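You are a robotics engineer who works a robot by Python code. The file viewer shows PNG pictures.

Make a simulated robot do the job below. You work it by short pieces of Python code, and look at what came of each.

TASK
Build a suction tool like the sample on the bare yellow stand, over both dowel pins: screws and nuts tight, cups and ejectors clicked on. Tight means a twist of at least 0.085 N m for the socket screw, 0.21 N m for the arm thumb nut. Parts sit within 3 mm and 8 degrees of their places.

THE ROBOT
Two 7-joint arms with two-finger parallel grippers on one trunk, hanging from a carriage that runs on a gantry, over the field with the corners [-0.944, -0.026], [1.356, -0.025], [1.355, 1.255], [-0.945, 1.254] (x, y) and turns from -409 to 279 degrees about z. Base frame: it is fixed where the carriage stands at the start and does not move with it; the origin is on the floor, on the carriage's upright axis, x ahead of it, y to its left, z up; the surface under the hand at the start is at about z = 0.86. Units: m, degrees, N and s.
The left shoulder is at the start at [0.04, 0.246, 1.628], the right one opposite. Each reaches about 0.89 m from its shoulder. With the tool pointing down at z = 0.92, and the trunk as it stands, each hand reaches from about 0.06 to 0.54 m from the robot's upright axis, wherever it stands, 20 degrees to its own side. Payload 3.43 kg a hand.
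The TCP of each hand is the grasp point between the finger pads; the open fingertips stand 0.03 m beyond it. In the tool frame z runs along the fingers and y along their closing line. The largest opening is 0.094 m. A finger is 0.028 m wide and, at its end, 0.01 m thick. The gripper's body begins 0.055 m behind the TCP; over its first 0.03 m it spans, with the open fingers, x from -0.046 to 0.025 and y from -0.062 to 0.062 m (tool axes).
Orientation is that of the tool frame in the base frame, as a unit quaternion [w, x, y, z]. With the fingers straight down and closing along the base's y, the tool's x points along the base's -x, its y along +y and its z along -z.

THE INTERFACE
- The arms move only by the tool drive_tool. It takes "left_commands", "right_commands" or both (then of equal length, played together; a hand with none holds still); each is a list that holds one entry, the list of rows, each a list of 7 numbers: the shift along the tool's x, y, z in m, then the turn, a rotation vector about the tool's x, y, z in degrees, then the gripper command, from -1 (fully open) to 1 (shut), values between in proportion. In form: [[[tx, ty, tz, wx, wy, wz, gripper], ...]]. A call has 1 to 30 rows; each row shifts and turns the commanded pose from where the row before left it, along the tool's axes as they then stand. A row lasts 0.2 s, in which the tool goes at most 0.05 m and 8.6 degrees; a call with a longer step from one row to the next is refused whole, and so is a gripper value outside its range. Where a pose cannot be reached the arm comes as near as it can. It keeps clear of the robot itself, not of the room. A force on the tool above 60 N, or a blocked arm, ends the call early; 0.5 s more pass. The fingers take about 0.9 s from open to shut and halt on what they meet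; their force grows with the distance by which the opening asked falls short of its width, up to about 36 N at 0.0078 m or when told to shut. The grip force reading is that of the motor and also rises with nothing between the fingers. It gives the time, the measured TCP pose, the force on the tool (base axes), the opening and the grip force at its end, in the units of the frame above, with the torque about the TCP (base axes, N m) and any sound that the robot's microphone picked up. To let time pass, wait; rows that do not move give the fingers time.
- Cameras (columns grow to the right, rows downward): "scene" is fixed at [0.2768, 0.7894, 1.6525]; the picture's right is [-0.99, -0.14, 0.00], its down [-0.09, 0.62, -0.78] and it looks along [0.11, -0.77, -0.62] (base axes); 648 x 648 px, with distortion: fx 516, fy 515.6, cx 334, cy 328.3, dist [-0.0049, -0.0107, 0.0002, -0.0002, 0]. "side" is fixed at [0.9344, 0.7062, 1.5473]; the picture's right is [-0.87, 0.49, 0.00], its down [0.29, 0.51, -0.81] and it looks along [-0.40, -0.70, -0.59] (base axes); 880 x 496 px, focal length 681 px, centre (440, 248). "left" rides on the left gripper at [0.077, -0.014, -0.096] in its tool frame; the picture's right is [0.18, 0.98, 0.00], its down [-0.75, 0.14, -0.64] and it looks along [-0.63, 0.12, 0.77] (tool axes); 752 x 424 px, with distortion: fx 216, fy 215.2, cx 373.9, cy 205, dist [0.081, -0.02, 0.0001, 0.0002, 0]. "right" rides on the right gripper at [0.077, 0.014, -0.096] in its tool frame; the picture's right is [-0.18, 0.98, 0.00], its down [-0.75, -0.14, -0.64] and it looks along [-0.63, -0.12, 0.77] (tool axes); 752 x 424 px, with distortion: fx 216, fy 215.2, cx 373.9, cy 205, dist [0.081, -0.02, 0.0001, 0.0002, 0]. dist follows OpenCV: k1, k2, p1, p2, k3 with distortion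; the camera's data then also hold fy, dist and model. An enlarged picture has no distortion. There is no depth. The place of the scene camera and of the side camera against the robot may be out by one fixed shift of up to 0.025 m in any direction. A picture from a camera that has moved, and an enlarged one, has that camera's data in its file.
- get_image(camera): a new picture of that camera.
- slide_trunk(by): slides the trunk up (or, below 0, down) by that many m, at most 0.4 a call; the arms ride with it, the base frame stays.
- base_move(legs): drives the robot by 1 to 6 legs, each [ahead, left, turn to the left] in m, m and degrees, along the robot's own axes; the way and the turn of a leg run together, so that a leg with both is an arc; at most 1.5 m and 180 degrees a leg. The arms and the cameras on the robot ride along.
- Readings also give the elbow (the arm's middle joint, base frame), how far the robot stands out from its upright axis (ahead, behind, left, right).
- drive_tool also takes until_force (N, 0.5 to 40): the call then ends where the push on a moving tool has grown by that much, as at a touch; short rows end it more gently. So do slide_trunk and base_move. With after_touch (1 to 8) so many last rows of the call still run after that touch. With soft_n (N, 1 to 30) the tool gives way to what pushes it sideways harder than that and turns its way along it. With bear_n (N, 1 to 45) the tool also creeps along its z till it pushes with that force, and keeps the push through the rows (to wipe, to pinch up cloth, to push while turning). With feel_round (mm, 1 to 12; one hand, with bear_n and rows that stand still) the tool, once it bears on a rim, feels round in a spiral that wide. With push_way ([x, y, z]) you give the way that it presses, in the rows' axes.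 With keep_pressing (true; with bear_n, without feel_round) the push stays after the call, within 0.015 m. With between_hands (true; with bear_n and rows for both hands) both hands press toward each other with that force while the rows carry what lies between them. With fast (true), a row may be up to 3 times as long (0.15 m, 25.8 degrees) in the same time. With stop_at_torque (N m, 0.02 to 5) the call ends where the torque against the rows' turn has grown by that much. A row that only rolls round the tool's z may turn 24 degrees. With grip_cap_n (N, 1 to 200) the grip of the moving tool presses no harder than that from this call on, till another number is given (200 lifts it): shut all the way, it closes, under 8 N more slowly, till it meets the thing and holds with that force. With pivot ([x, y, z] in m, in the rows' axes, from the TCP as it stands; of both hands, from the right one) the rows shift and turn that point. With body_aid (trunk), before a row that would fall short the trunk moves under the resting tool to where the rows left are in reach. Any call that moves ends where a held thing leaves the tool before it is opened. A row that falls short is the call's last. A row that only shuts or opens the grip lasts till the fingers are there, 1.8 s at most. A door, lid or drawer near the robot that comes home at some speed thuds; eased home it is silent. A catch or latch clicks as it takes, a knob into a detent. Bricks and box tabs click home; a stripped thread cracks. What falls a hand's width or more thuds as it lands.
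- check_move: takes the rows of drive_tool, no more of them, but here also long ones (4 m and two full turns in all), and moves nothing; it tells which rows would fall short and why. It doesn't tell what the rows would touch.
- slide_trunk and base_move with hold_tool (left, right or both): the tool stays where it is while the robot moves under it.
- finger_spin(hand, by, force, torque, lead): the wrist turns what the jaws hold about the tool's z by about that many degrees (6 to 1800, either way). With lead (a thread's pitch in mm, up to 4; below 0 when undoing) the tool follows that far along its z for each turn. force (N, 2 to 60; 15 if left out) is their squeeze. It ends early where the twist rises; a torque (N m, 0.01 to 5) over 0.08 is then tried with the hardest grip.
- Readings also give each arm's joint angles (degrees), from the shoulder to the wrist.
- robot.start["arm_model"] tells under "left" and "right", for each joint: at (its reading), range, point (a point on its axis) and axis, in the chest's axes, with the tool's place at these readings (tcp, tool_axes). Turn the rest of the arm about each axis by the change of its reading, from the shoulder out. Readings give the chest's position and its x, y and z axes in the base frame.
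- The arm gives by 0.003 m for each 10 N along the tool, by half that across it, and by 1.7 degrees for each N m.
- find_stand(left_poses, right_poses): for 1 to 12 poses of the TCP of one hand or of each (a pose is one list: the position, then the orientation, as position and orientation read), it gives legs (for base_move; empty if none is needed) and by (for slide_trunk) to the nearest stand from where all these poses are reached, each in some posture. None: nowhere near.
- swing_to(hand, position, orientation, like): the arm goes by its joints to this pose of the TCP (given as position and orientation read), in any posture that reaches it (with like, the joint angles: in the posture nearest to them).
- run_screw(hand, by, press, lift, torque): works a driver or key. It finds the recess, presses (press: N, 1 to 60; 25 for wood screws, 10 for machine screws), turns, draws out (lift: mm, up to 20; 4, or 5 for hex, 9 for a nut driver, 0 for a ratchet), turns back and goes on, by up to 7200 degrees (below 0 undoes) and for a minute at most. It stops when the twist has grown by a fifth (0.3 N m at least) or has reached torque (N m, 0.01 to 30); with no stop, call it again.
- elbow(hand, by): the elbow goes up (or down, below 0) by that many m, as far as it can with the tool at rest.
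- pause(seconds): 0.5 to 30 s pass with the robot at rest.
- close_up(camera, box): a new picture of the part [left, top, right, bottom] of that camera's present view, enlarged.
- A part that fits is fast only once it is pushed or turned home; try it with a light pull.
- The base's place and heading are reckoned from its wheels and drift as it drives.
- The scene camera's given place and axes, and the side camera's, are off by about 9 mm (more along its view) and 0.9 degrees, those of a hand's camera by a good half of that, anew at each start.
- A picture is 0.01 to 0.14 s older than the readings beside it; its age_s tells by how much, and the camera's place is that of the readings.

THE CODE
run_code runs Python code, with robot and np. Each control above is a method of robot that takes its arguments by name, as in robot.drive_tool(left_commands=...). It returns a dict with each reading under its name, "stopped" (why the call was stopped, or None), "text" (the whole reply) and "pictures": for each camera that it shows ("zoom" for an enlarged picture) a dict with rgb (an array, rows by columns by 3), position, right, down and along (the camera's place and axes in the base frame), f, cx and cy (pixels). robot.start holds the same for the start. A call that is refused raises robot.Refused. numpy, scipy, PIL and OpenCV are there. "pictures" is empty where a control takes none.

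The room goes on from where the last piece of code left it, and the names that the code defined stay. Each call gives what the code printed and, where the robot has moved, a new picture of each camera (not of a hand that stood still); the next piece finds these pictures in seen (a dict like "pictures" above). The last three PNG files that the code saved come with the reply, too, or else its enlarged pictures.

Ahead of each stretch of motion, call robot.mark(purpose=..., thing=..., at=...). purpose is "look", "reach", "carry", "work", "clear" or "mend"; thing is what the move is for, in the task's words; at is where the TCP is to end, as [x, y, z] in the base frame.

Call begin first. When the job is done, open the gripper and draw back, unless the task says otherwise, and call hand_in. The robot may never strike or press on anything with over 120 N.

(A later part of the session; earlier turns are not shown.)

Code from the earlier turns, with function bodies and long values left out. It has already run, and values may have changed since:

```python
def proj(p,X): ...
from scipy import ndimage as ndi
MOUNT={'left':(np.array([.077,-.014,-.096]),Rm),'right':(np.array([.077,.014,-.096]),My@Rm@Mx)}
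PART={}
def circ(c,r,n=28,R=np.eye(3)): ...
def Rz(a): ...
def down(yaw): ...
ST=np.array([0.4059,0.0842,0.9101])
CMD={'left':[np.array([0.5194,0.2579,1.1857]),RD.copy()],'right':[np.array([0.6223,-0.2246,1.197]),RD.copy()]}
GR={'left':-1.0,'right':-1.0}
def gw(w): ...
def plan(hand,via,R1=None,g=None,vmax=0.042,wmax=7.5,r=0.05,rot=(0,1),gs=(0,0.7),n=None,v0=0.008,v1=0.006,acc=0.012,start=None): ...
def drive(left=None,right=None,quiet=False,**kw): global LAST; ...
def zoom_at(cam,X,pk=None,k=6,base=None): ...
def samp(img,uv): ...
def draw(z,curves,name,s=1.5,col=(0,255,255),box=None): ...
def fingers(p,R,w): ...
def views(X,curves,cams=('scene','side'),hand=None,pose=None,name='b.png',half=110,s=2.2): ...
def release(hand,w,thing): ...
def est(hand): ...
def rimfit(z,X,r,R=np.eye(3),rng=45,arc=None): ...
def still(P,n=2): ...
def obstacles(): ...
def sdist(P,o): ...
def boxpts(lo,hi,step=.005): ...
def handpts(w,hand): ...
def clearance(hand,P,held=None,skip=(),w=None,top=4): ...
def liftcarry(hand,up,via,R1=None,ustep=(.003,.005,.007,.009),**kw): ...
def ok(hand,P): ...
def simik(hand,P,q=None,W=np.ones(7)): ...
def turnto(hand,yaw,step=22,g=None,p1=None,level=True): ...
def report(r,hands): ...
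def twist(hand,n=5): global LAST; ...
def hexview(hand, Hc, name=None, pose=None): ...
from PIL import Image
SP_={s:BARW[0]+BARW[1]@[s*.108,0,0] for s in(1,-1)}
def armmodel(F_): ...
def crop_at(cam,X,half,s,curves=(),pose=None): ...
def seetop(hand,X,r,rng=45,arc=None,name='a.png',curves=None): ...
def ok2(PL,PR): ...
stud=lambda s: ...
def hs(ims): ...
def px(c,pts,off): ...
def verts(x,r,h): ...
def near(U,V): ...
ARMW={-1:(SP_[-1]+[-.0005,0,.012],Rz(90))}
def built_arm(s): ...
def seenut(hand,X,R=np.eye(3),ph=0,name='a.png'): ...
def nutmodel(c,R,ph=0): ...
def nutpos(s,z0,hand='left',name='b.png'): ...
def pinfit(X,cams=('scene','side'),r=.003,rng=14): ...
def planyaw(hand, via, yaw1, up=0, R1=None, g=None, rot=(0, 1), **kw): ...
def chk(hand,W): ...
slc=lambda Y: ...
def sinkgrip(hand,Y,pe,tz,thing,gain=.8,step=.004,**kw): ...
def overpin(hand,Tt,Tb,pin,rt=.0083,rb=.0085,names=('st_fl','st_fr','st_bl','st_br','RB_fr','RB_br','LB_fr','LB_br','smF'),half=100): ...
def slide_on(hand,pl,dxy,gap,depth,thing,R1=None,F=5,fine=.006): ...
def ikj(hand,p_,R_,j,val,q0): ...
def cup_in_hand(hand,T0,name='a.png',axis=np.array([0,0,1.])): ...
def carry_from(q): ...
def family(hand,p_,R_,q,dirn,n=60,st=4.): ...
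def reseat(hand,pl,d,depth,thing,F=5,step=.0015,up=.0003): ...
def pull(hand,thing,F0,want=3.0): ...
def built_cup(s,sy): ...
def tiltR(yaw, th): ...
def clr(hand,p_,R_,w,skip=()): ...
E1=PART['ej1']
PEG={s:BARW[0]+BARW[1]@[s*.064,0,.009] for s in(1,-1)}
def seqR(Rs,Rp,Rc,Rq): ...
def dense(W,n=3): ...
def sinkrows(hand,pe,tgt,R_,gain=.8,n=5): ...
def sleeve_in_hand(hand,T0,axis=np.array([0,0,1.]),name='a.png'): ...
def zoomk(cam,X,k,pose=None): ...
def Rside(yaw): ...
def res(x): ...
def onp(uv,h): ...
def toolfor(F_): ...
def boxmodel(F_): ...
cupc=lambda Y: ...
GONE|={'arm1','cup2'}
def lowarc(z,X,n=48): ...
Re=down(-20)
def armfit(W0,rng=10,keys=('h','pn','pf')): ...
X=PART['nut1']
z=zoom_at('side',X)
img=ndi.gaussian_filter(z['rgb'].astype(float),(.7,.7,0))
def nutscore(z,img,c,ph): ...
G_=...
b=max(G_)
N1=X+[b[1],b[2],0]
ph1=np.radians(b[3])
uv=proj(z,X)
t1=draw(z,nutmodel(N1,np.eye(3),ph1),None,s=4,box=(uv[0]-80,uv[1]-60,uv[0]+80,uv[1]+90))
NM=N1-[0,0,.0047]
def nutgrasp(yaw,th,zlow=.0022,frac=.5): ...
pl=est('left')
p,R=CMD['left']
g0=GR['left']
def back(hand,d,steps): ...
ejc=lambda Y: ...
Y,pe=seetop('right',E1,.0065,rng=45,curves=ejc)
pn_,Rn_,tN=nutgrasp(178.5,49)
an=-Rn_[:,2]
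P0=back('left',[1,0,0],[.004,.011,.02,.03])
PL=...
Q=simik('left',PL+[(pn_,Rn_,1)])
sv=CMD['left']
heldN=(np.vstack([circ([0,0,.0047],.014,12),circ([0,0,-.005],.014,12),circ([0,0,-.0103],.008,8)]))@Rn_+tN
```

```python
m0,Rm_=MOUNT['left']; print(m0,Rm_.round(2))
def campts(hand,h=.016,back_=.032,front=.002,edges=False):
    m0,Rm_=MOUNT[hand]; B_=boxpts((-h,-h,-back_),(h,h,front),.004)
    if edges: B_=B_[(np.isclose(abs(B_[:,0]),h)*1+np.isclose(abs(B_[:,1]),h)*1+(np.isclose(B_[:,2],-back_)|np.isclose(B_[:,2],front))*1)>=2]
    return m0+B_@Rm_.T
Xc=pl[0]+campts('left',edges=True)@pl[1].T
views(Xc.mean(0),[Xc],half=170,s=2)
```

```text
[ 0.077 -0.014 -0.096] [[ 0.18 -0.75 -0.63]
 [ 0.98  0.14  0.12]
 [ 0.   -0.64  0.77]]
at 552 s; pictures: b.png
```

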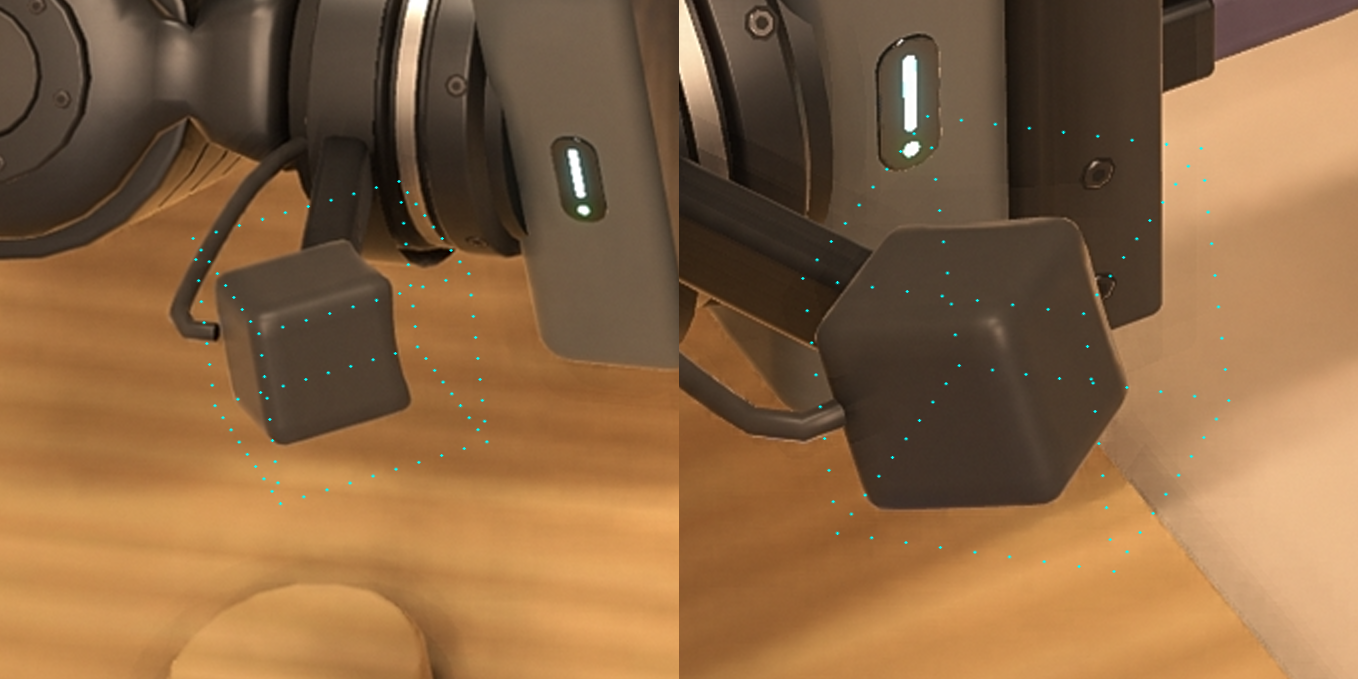

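```python
_hp=handpts
def handpts(w,hand):
    P=[]
    for s_ in(-1,1):
        P.append(boxpts((-.014,w/2,.012),(.014,w/2+.010,.03))*[1,s_,1]); P.append(boxpts((-.015,w/2,-.055),(.015,w/2+.018,.012),.005)*[1,s_,1])
    P.append(boxpts((-.046,-.062,-.085),(.025,.062,-.055),.008)); P.append(boxpts((-.046,-.058,-.115),(.035,.058,-.085),.015)); P.append(boxpts((-.04,-.04,-.2),(.04,.04,-.115),.02))
    P.append(campts(hand,.014,.034,.0)); sy=MOUNT[hand][0][1]; P.append(boxpts((.03,sy-.01,-.145),(.09,sy+.01,-.105),.012))
    return np.concatenate(P)
def clr(hand,p_,R_,w,skip=()):
    X=p_+handpts(w,hand)@R_.T
    return [(float(a),k) for a,k in sorted((round(sdist(X,o).min()*1000,1),k) for k,o in obstacles().items() if k not in skip)[:3]]
for th in(-45,-48): print(th,clr('left',*nutgrasp(-1.5,th)[:2],.036,('nut1','table')))
GR['left']=gw(.024); TH=-47
pn_,Rn_,tN=nutgrasp(-1.5,TH); an=-Rn_[:,2]
P0=back('left',[1,0,0],[.004,.011,.02,.03])
PL=P0+plan('left',[p+[.065,.02,.014],pn_+an*.06+[.008,0,0],pn_+an*.02],Rn_,g=gw(.036),start=(P0[-1][0],R),rot=(0,.85),r=.03,v0=.01)
clearance('left',PL,top=5); Q=simik('left',PL+[(pn_,Rn_,1)]); print(Q[-1].round())
sv=CMD['left']
heldN=(np.vstack([circ([0,0,.0047],.014,12),circ([0,0,-.005],.014,12),circ([0,0,-.0103],.008,8)]))@Rn_+tN
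for ypl in(-1.5,20):
    CMD['left']=[pn_,Rn_]; GR['left']=1; GONE.add('nut1')
    Rpl=tiltR(ypl,TH); tg=SP_[1]+[0,0,.027+.008+.0103]-Rpl@tN
    P2=plan('left',[pn_+[.006,0,.005],pn_+[.042,0,.022],pn_+[.045,-.005,.10],tg+[.02,0,.016],tg],Rpl,rot=(.3,.9),r=.02,vmax=.03,v0=.003)
    clearance('left',P2,held=heldN,w=.027); Q2=simik('left',P2+[(tg-[0,0,.018],Rpl,1)],Q[-1])
    C_=SP_[1]+[0,0,.0275]; P3=[(C_-tiltR(ypl,TH*(1-a))@(tN*(1-a)+np.array([0,0,.027])*a),tiltR(ypl,TH*(1-a)),0) for a in np.linspace(0,1,9)[1:]]; Q3=simik('left',P3,Q2[-1])
    Q4=simik('left',[(P3[-1][0],down(ypl-20*i),0) for i in range(1,12)],Q3[-1])
    print(ypl,Q2[-1].round(),Q3[3].round(),Q3[-1].round(),'\n',Q4[2::4].round())
CMD['left']=sv; GR['left']=g0; GONE.discard('nut1')
```

```text
-45 [(4.4, 'mybar'), (13.5, 'round'), (19.5, 'myarm1')]
-48 [(6.3, 'round'), (7.0, 'mybar'), (17.9, 'LB')]
19 rows; clearance mm: [('myarm1', np.float64(3.9), 0), ('mybar', np.float64(6.3), 18), ('apin1-1', np.float64(7.4), 1), ('nut1', np.float64(8.9), 18), ('LB', np.float64(13.4), 0)]
[  7.  45. -70.  86. -26.   6.   2.]
9 rows; clearance mm: [('table', np.float64(1.9), 0), ('mybar', np.float64(6.4), 0), ('stud1', np.float64(8.9), 8), ('round', np.float64(10.9), 0)]
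-1.5 [  9.  53. -67. 105. -30.  -3.  12.] [ 15.  48. -69. 113. -43. -35.  25.] [ 22.  30. -72. 107. -82. -60.  61.] 
 [[  31.   30.  -83.  108.  -78.  -55.    6.]
 [  43.   30.  -98.  109.  -71.  -49.  -68.]
 [  55.   26. -113.  110.  -63.  -43. -141.]]
8 rows; clearance mm: [('table', np.float64(2.3), 0), ('mybar', np.float64(6.7), 0), ('stud1', np.float64(8.9), 7), ('round', np.float64(11.3), 0)]
20 [ -4.  54. -64. 110.  -9. -10.  17.] [  4.  48. -64. 116. -28. -44.  31.] [ 11.  26. -57. 106. -89. -67.  77.] 
 [[  19.   29.  -68.  107.  -84.  -61.   21.]
 [  31.   30.  -83.  108.  -78.  -55.  -53.]
 [  42.   30.  -97.  109.  -71.  -49. -127.]]
at 552 s; pictures: none, as the robot has not moved
```

```python
release('left',.024,'second black arm')
pe=est('right'); PR=sinkrows('right',pe,Y+[0,0,.003],Re,gain=.7,n=8)
if ok2(PL,PR):
    robot.mark(purpose='reach',thing='second thumb nut (left hand); first ejector (right hand)',at=[round(float(x),4) for x in pn_])
    drive(left=still(PL,1),right=PR)
    Y,pe=seetop('right',Y,.0065,rng=45,curves=ejc,name='b.png'); te=pe[1].T@(Y-pe[0]); print('ejector in tool',(te*1000).round(2))
    Yn,pl=seenut('left',N1,np.eye(3),ph1)
    views(N1,nutmodel(N1,np.eye(3),ph1)+fingers(*pl,.036),half=130,s=2.5,name='c.png')
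```

```text
left pos [0.5373 0.0378 0.9381] err [ 0.5  0.9 -3. ] [ 0.04 -0.01  0.09] F [0.03, 0.39, 0.98] T [-0.02, 0.04, -0.06] w 0.0238 ff 0.0 q [20, 24, -70, 36, -61, 69, 59]
t 552.9 chest [0.2 0.2 2.5] []
19 every row is in reach
left pos [0.5514 0.1032 0.9054] err [ 0.7  0.8 -0.5] [-0.27 -0.07 -0.18] F [-0.7, 0.2, -1.1] T [0.0, -0.02, 0.0] w 0.0355 ff 0.1 q [6, 48, -69, 90, -26, 6, 3]
right pos [ 0.3704 -0.0248  0.9022] err [ 0.8  2.6 -1.4] [0.19 0.35 0.06] F [0.1, -0.4, -0.6] T [0.02, 0.04, -0.03] w 0.0339 ff 0.1 q [-4, 1, -35, 81, 9, -77, 136]
t 557.2 chest [0.3 0.2 2.4] []
top vs model [0.28 0.08 0.  ] vs tcp [ 0.11 -1.08 -2.67] 0.73 1.33 | est-cmd [ 0.22  2.29 -0.33] [0.23 0.38 0.12]
ejector in tool [0.48 0.98 2.67]
nut vs model [-3.9  -0.26  0.  ] vs tcp [-31.57   0.06 -31.69] tool [ 1.55  0.54 44.7 ] 1.0 0.78 | est-cmd [ 0.93  0.38 -0.12] [-0.35 -0.12  0.07]
at 557 s; pictures: scene, right, left, side, b.png, a.png, c.png
```

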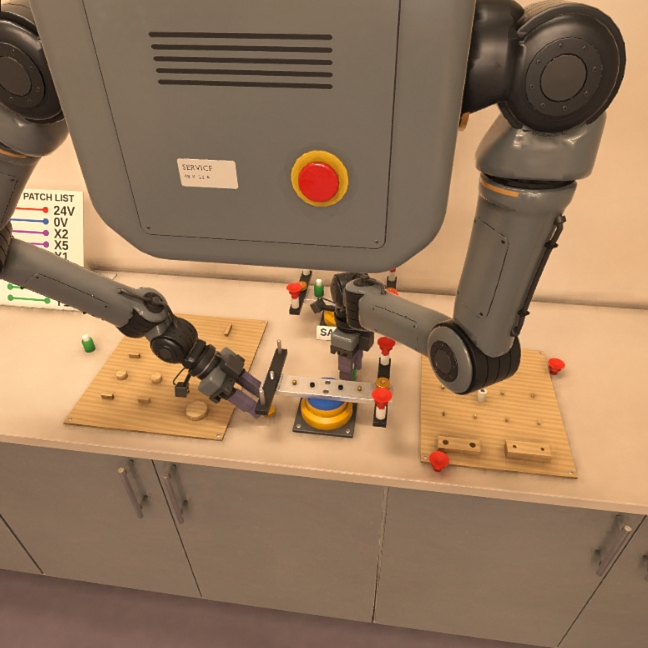

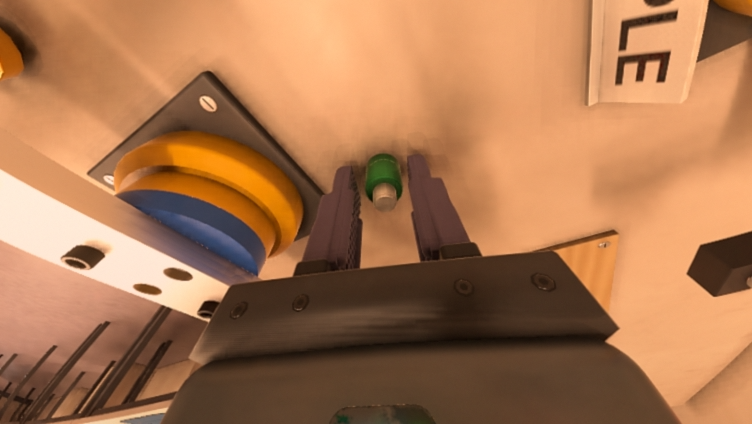

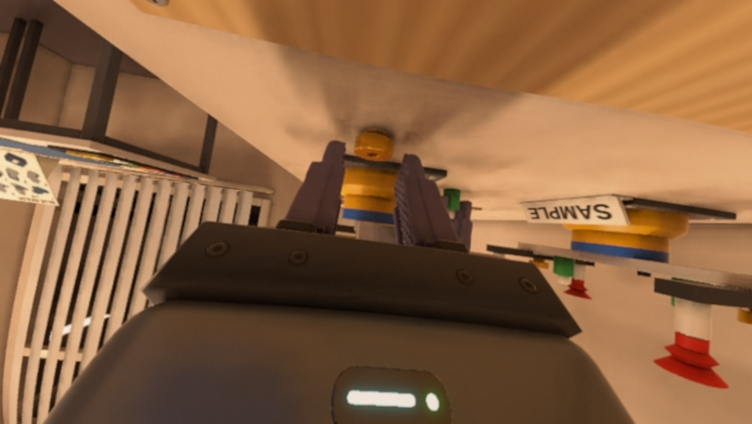

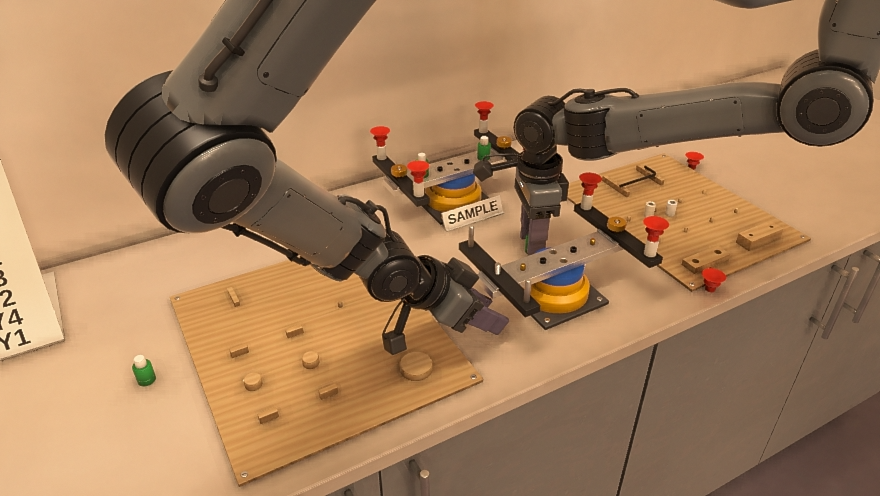

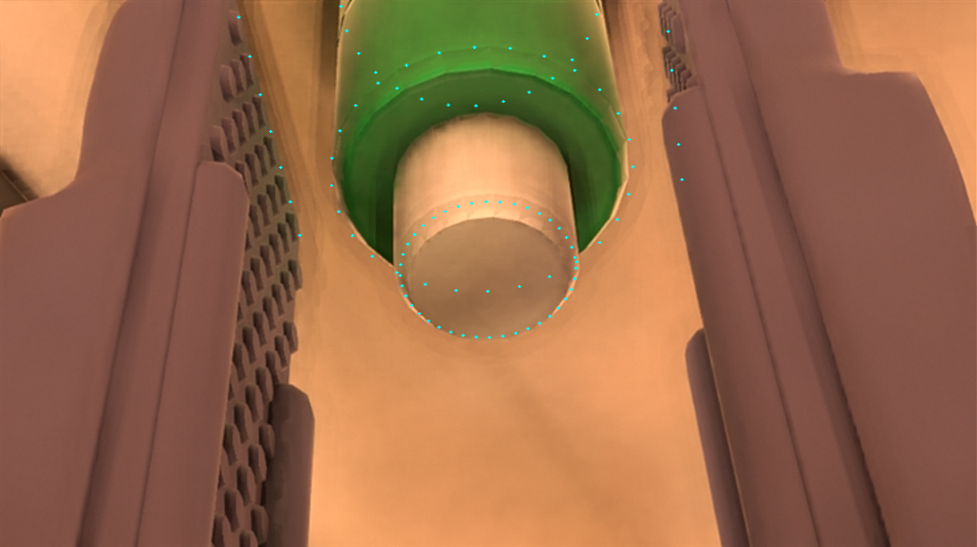

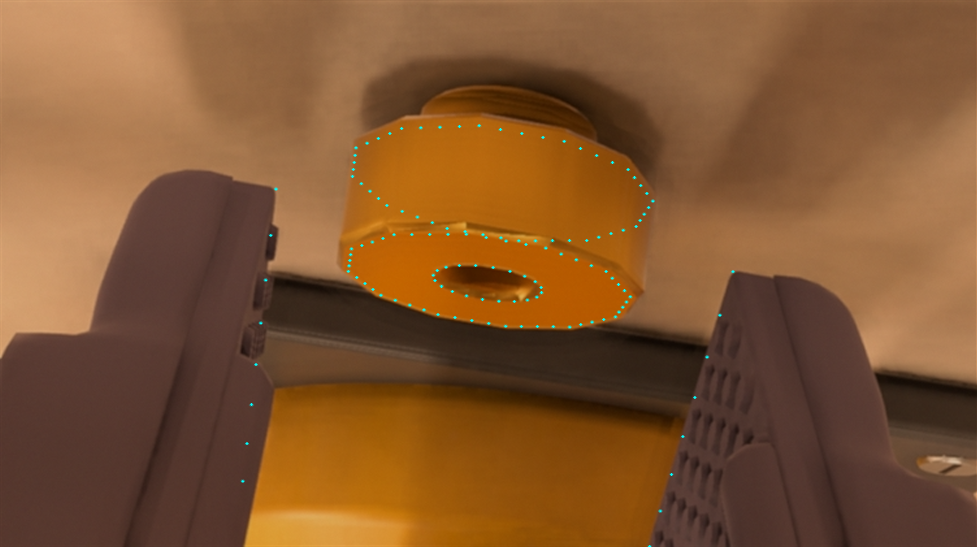

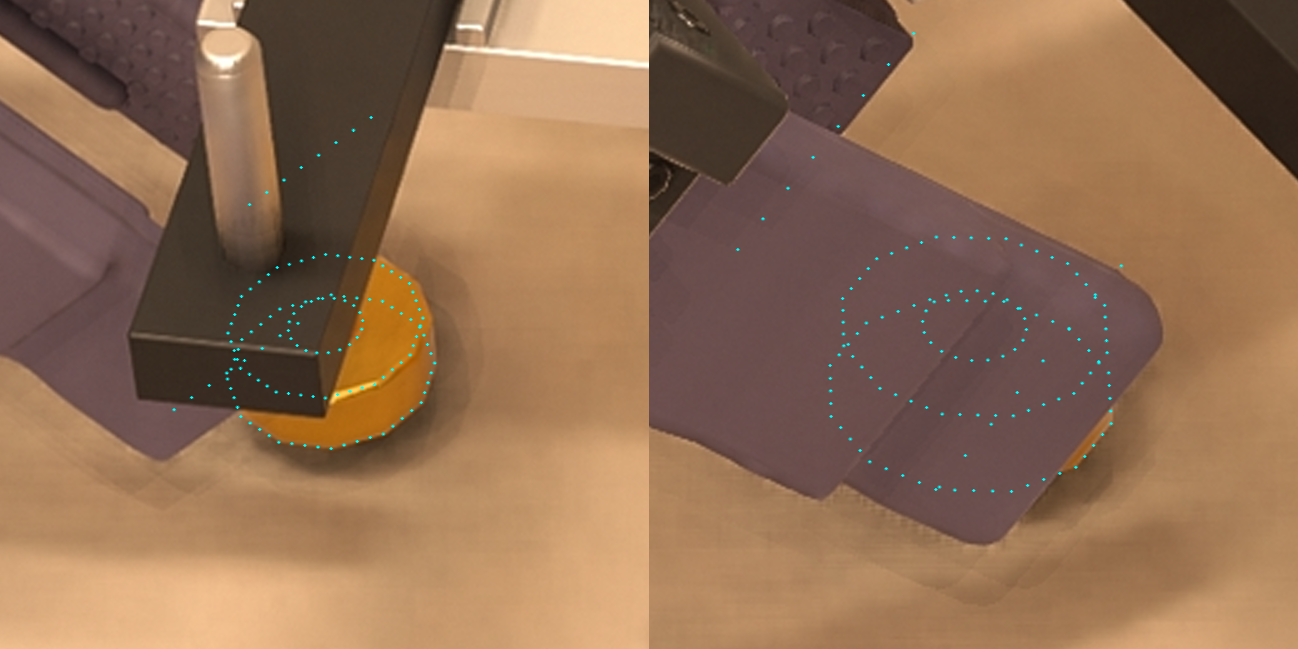

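```python
PL=sinkrows('left',pl,pn_+[0,-.0003,.0006],Rn_,n=7)
pR,RR=CMD['right']; pR=pR+RR@[0,.0007,0]
robot.mark(purpose='reach',thing='second thumb nut (left hand); first ejector (right hand)',at=[round(float(x),4) for x in pn_])
r=drive(left=still(PL,1),right=[(pR,RR,gw(.032))],until_force=3)
Yn,pl=seenut('left',N1,np.eye(3),ph1); print('nut mid in tool by model',(pl[1].T@(NM-pl[0])*1000).round(1),'want',(tN*1000).round(1))
views(N1,nutmodel(N1,np.eye(3),ph1)+fingers(*pl,.036),half=130,s=2.5,name='c.png')
```

```text
left pos [0.5357 0.1029 0.8918] err [-0.5  0.3 -0.9] [-0.16 -0.1   0.06] F [-0.8, 0.3, 0.3] T [0.01, 0.04, 0.0] w 0.0355 ff 0.1 q [7, 45, -70, 86, -26, 6, 2]
right pos [ 0.3706 -0.0249  0.9022] err [ 1.2  3.1 -1.4] [0.19 0.35 0.06] F [-0.5, 0.6, -0.9] T [-0.03, 0.01, 0.02] w 0.032 ff 0.2 q [-4, 1, -35, 81, 9, -77, 136]
t 559.0 chest [0.2 0.2 2.4] []
nut vs model [-2.95 -0.58  0.  ] vs tcp [-15.15  -0.56 -17.28] tool [ 2.31  1.02 22.85] 1.0 0.48 | est-cmd [-0.07  0.46 -1.32] [-0.19 -0.16  0.01]
nut mid in tool by model [ 7.7  0.4 23.9] want [ 8.5  0.  24.5]
at 559 s; pictures: scene, left, side, a.png, c.png
```

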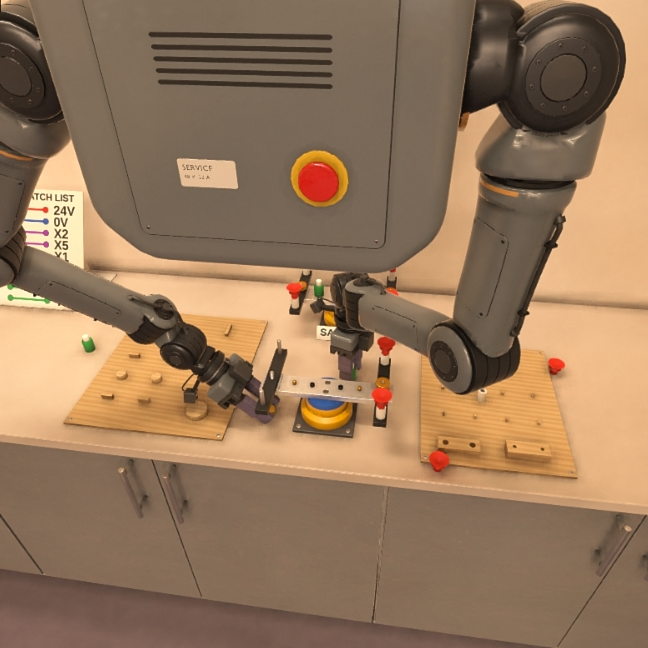

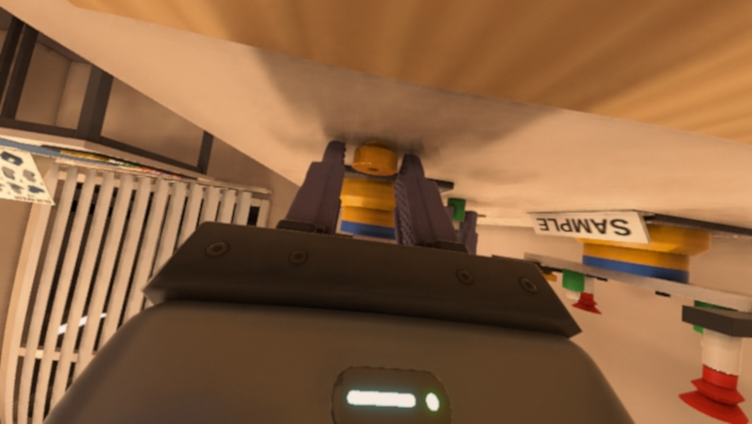

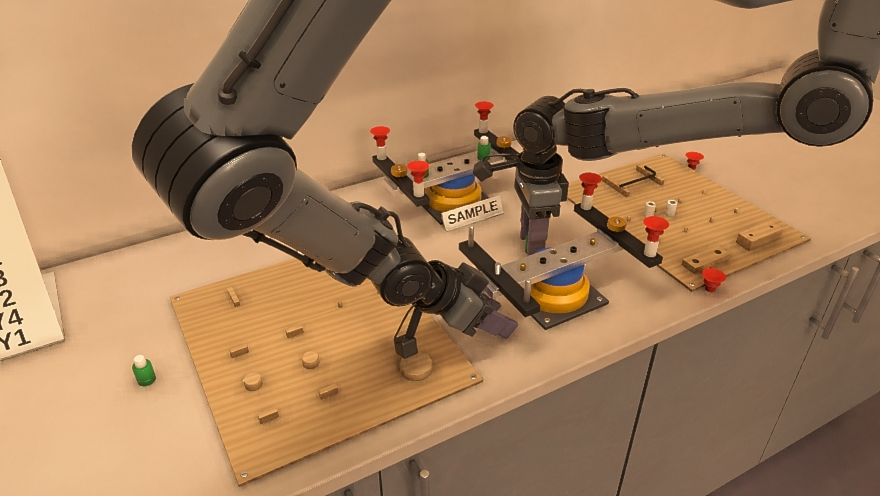

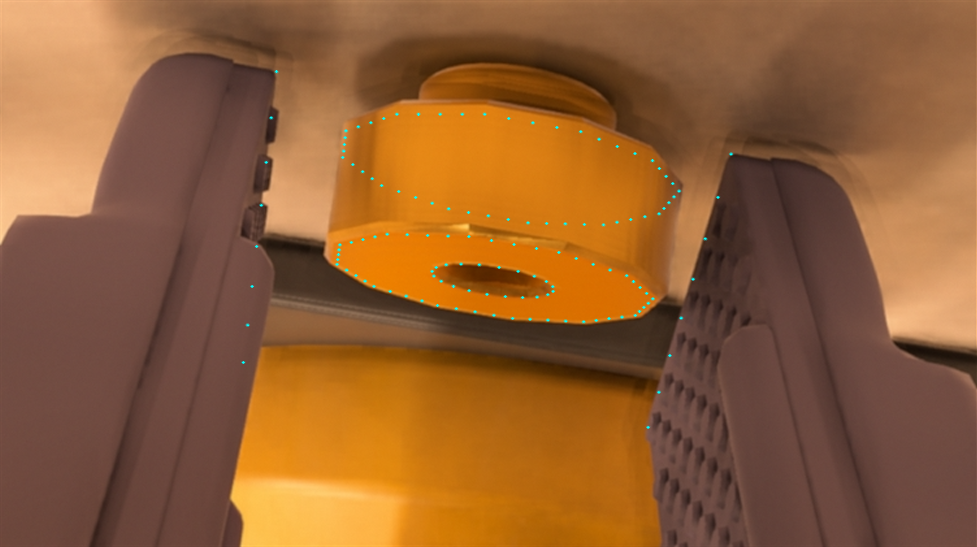

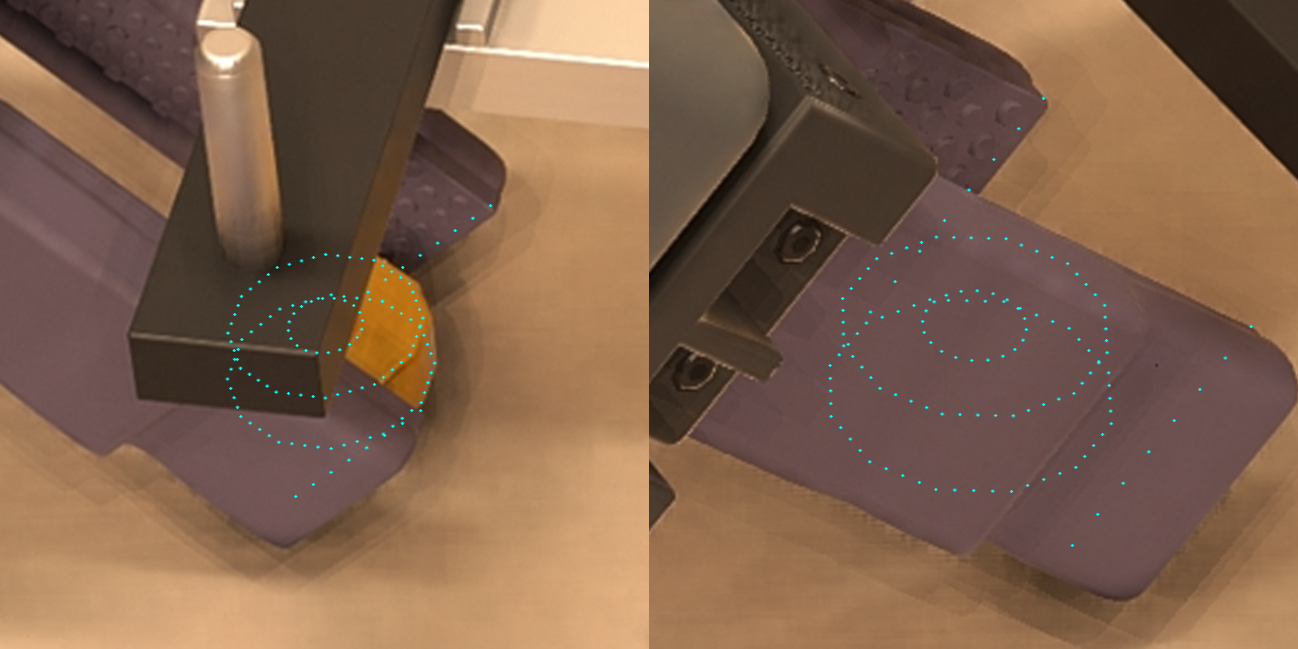

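```python
robot.mark(purpose='reach',thing='second thumb nut (left hand); first ejector (right hand)',at=[round(float(x),4) for x in pn_])
drive(left=[(*CMD['left'],1.0)],right=[(*CMD['right'],1.0)]); GONE|={'nut1','ej1'}
pl=est('left'); pe=est('right'); CMD['left']=[pl[0].copy(),pl[1].copy()]; CMD['right']=[pe[0].copy(),pe[1].copy()]
tN=pl[1].T@(NM-pl[0]); tN[1]=0; RN=pl[1].T.copy()   # nut's middle and axes in the tool frame
def ej_in_hand(hand,T0,name='a.png'):
    I=(np.zeros(3),np.eye(3)); z=zoom_at(hand,T0+[0,0,.02],I); a=np.linspace(0,2*np.pi,48,endpoint=False)
    Y_,o_,e_=rimfit(z,T0+[0,0,.0005],.007,rng=25,arc=np.cos(a)<-.2); Yb,o2,e2=rimfit(z,Y_+[0,0,.0405],.012,rng=12,arc=np.cos(a)>.6)
    print('tip',(Y_*1000).round(2),round(o_,2),round(e_,2),'bottom',(Yb*1000).round(2),round(o2,2),round(e2,2))
    if name: draw(z,[circ(Y_,.007),circ(Yb,.012,40)],name,s=1.3)
    return Y_,Yb
TE,TEb=ej_in_hand('right',np.array([.0005,0,pe[0][2]-E1[2]]))
heldE=np.vstack([circ(TE+[0,0,.012],.012,12),circ(TEb,.012,12)])
Rp=down(15); tR=PEG[-1]+[0,0,.008]-Rp@TEb
PR=liftcarry('right',.012,[pe[0]+[0,0,.115],tR+[.004,-.02,.022],tR],Rp,rot=(.5,.95),r=.025,vmax=.03)
Rpl=Rz(-10)@pl[1]; tL=SP_[1]+[0,0,.027+.008+.0103]-Rpl@tN; p=pl[0]
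PL=plan('left',[p+[.006,0,.005],p+[.042,0,.022],p+[.045,-.005,.10],tL+[.012,0,.02],tL],Rpl,rot=(.3,.9),r=.02,vmax=.024,v0=.003,acc=.006)
clearance('left',PL,held=heldN,w=.027); clearance('right',PR,held=heldE,w=.024,top=5); ok2(PL,PR)
```

```text
left pos [0.5354 0.104  0.8913] err [-0.8  1.4 -1.4] [-0.16 -0.1   0.06] F [0.33, 0.14, 0.43] T [-0.01, 0.01, 0.0] w 0.0262 ff 36.3 q [7, 45, -70, 86, -26, 6, 2]
right pos [ 0.3707 -0.0249  0.9022] err [ 1.3  3.1 -1.4] [0.19 0.35 0.06] F [0.15, 0.04, -0.14] T [-0.02, -0.01, 0.01] w 0.0224 ff 35.3 q [-4, 1, -35, 81, 9, -77, 136]
t 559.8 chest [0.3 0.2 2.4] []
tip [-0.89 -0.39  3.16] 0.62 0.07 bottom [-1.21  0.26 43.66] 1.0 0.68
11 rows; clearance mm: [('table', np.float64(1.0), 0), ('mybar', np.float64(6.3), 0), ('stud1', np.float64(8.3), 10), ('round', np.float64(9.9), 0)]
13 rows; clearance mm: [('table', np.float64(1.7), 0), ('peg-1', np.float64(11.3), 12), ('nut-1', np.float64(16.1), 12), ('mybar', np.float64(17.0), 12), ('mycup-1-1', np.float64(17.3), 4)]
13 every row is in reach
at 560 s; pictures: scene, right, left, side, a.png
```

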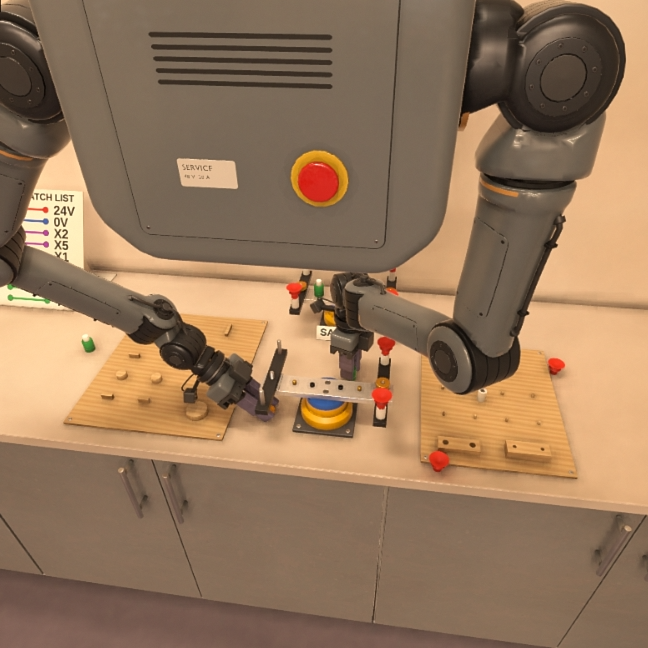

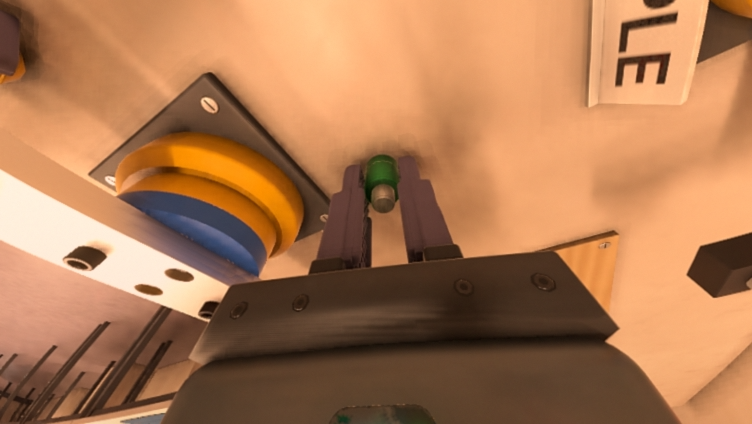

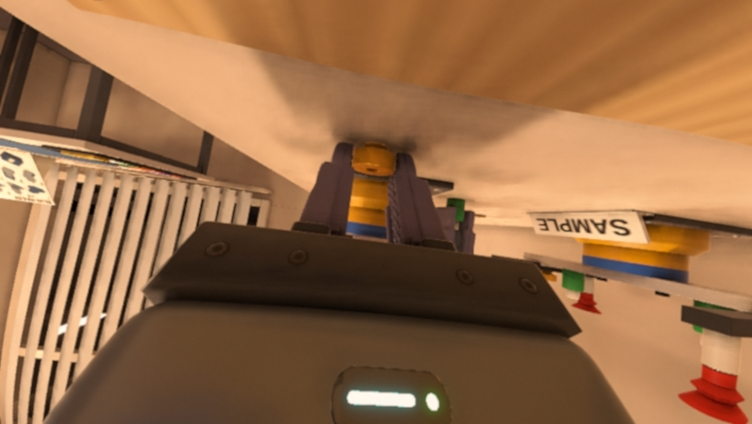

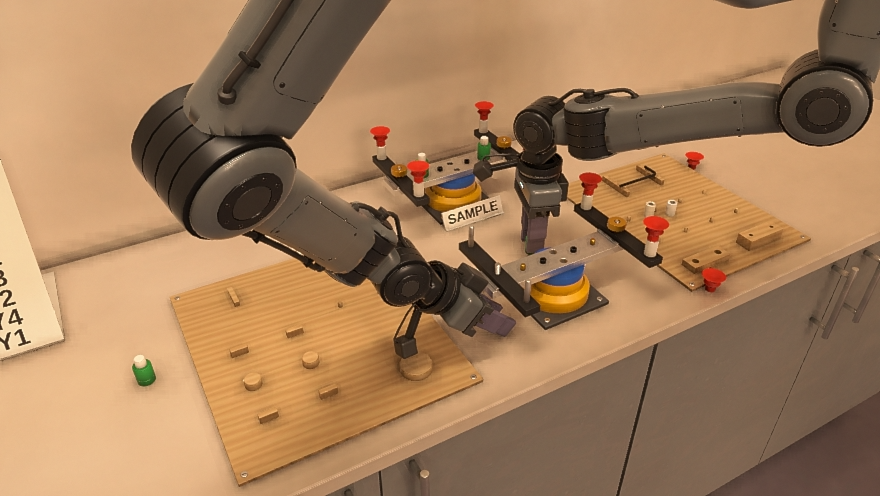

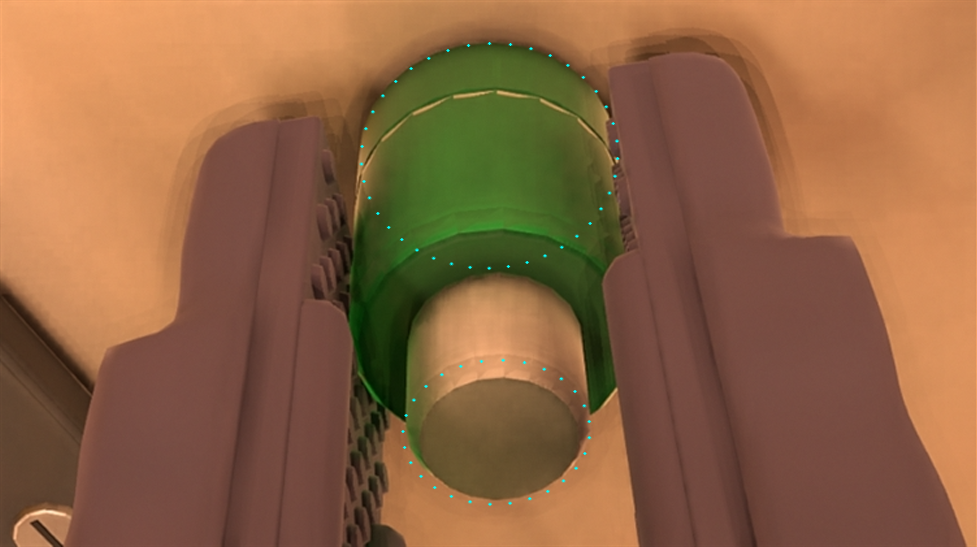

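```python
robot.mark(purpose='carry',thing='second thumb nut (left hand); first ejector (right hand)',at=[round(float(x),4) for x in tL])
r=drive(left=still(PL,2),right=PR)
if not r['stopped']:
    pr,B=overpin('right',TE,TEb,PEG[-1],rt=.007,rb=.012,names=('st_fl','st_fr','st_bl','st_br','LB_fr','LB_br','RB_fr'),half=120)
    pl=est('left'); Xn=pl[0]+pl[1]@tN+[0,0,.0047]; print('nut top vs stud',((Xn-SP_[1])*1000).round(2))
    views(Xn-[0,0,.01],nutmodel(Xn,pl[1]@RN,ph1)+stud(1)+[circ(Xn-[0,0,.015],.008)],hand='left',pose=pl,half=110,s=2.5,name='c.png')
```

```text
left pos [0.5248 0.0815 0.9971] err [ 0.1  0.8 -3.7] [ 0.07  0.26 -0.11] F [0.0, -0.7, -1.5] T [-0.01, 0.02, 0.01] w 0.0262 ff 36.3 q [14, 52, -67, 105, -41, 0, 9]
right pos [0.3429 0.0852 0.9928] err [ 0.4  1.5 -0.8] [-0.07 -0.36 -0.33] F [0.0, 1.6, -1.3] T [-0.03, 0.02, -0.01] w 0.0224 ff 35.7 q [-18, 17, -43, 113, 3, -88, 117]
t 562.8 chest [0.3 0.3 2.4] []
R58 used {'st_fr': 0.2, 'st_br': 0.3} 
  true [0.3427 0.0848 0.9931] vs read [-0.2 -0.4  0.3] vs cmd [ 0.23  1.14 -0.42] [-0.1  -0.35 -0.39]
bottom vs pin [0.5  1.07 7.58]
nut top vs stud [ 0.41  0.73 46.67]
at 563 s; pictures: scene, right, left, side, b.png, c.png
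```

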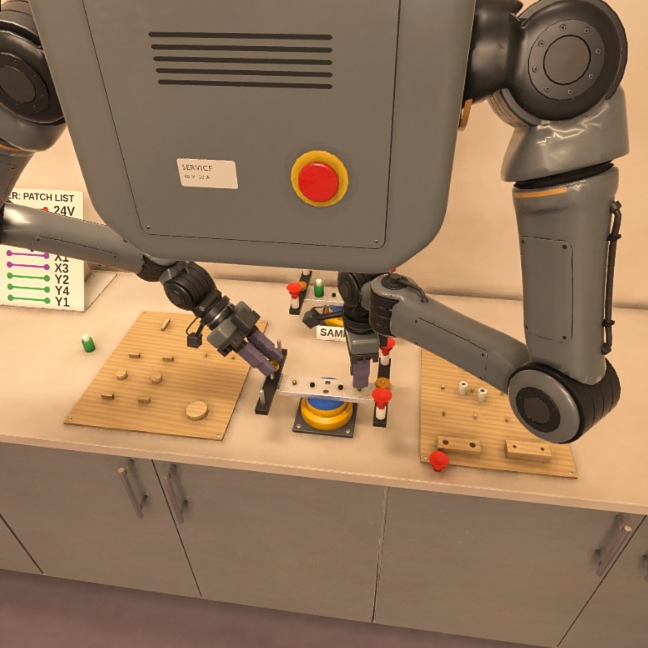

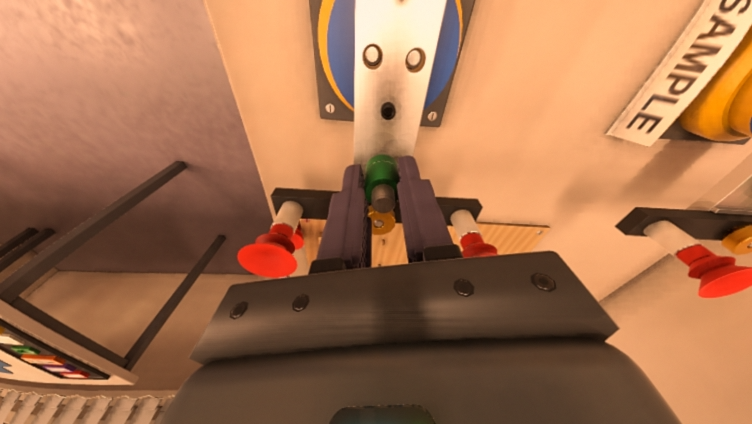

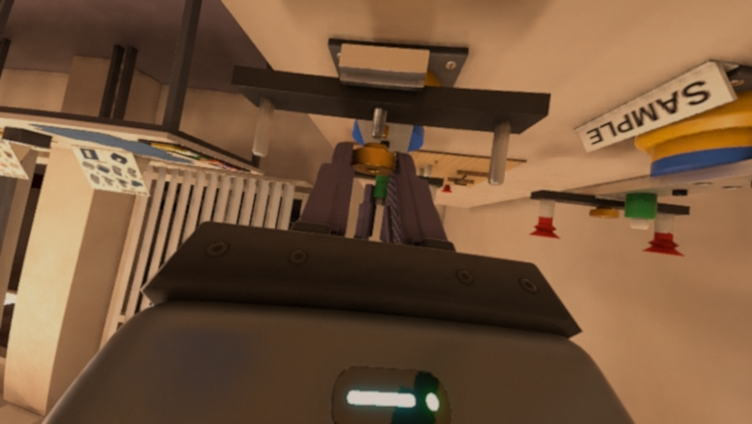

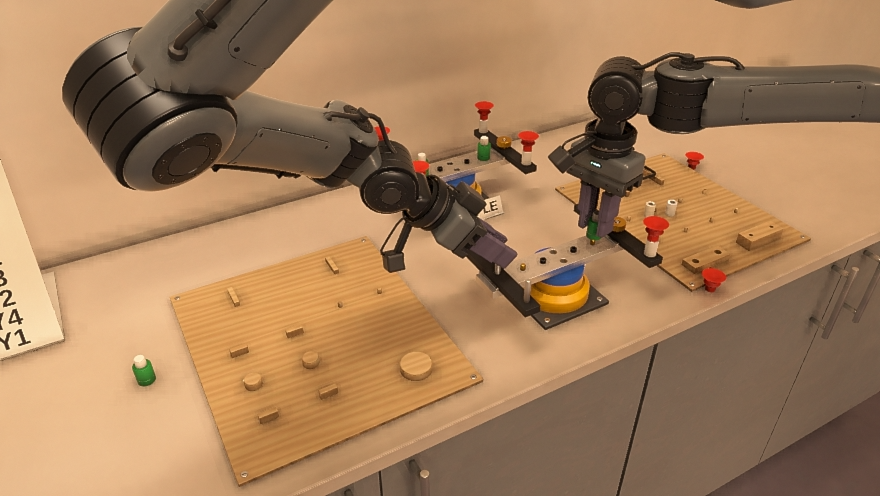

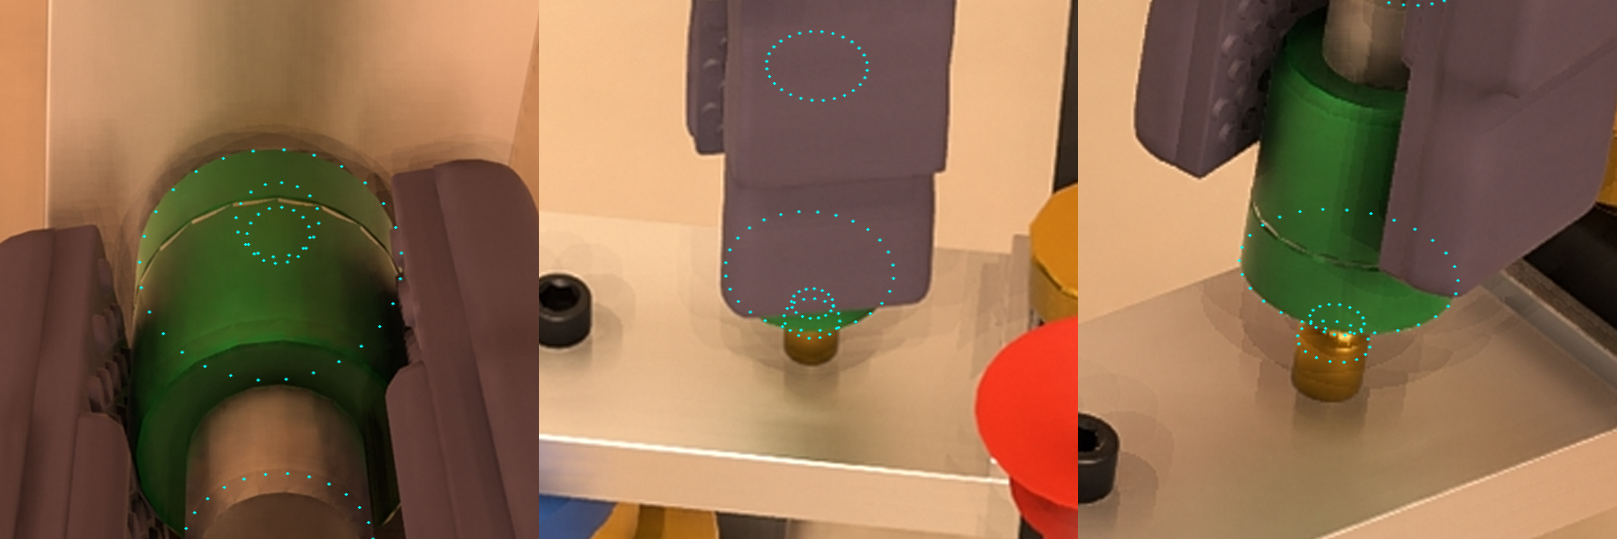

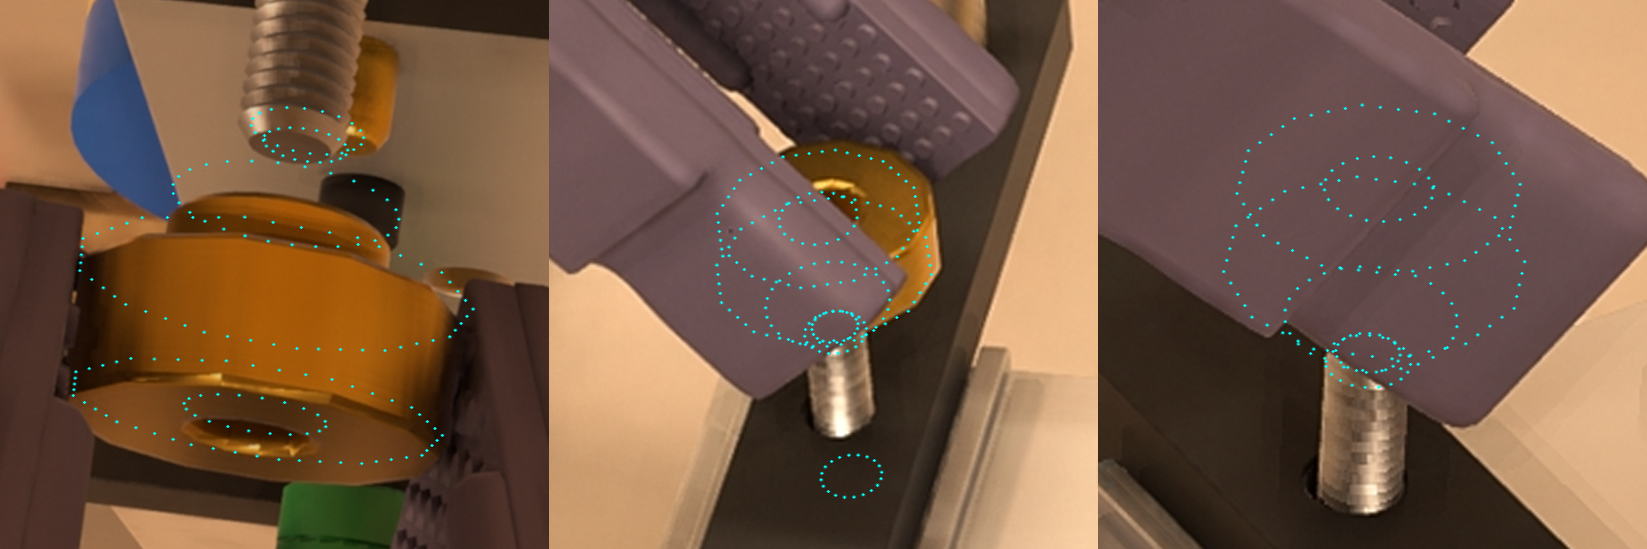

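```python
r=slide_on('right',pr,[-.0004,-.0008],.0076,.0105,'first ejector',(Rp@pr[1].T)@CMD['right'][1],F=6,fine=.02)
pr,B=overpin('right',TE,TEb,PEG[-1],rt=.007,rb=.012,names=('st_fl','st_fr','st_bl','st_br','LB_fr','LB_br','RB_fr'),half=120)
```

```text
right pos [0.3416 0.0826 0.9773] err [-0.7 -1.4  2.3] [-0.13 -0.12 -0.25] F [-1.9, -1.3, 4.5] T [0.07, 0.05, 0.02] w 0.0224 ff 35.5 q [-17, 17, -43, 110, 3, -86, 117]
t 565.1 chest [0.2 0.  2.4] ['heard: snap']
R59 used {'st_fr': 0.4, 'st_br': 0.3} 
  true [0.3427 0.0834 0.9778] vs read [1.1 0.8 0.5] vs cmd [ 0.39 -0.65  2.78] [-0.13 -0.15 -0.33]
bottom vs pin [ 0.07 -0.33 -7.73]
at 565 s; pictures: scene, right, side, b.png
```

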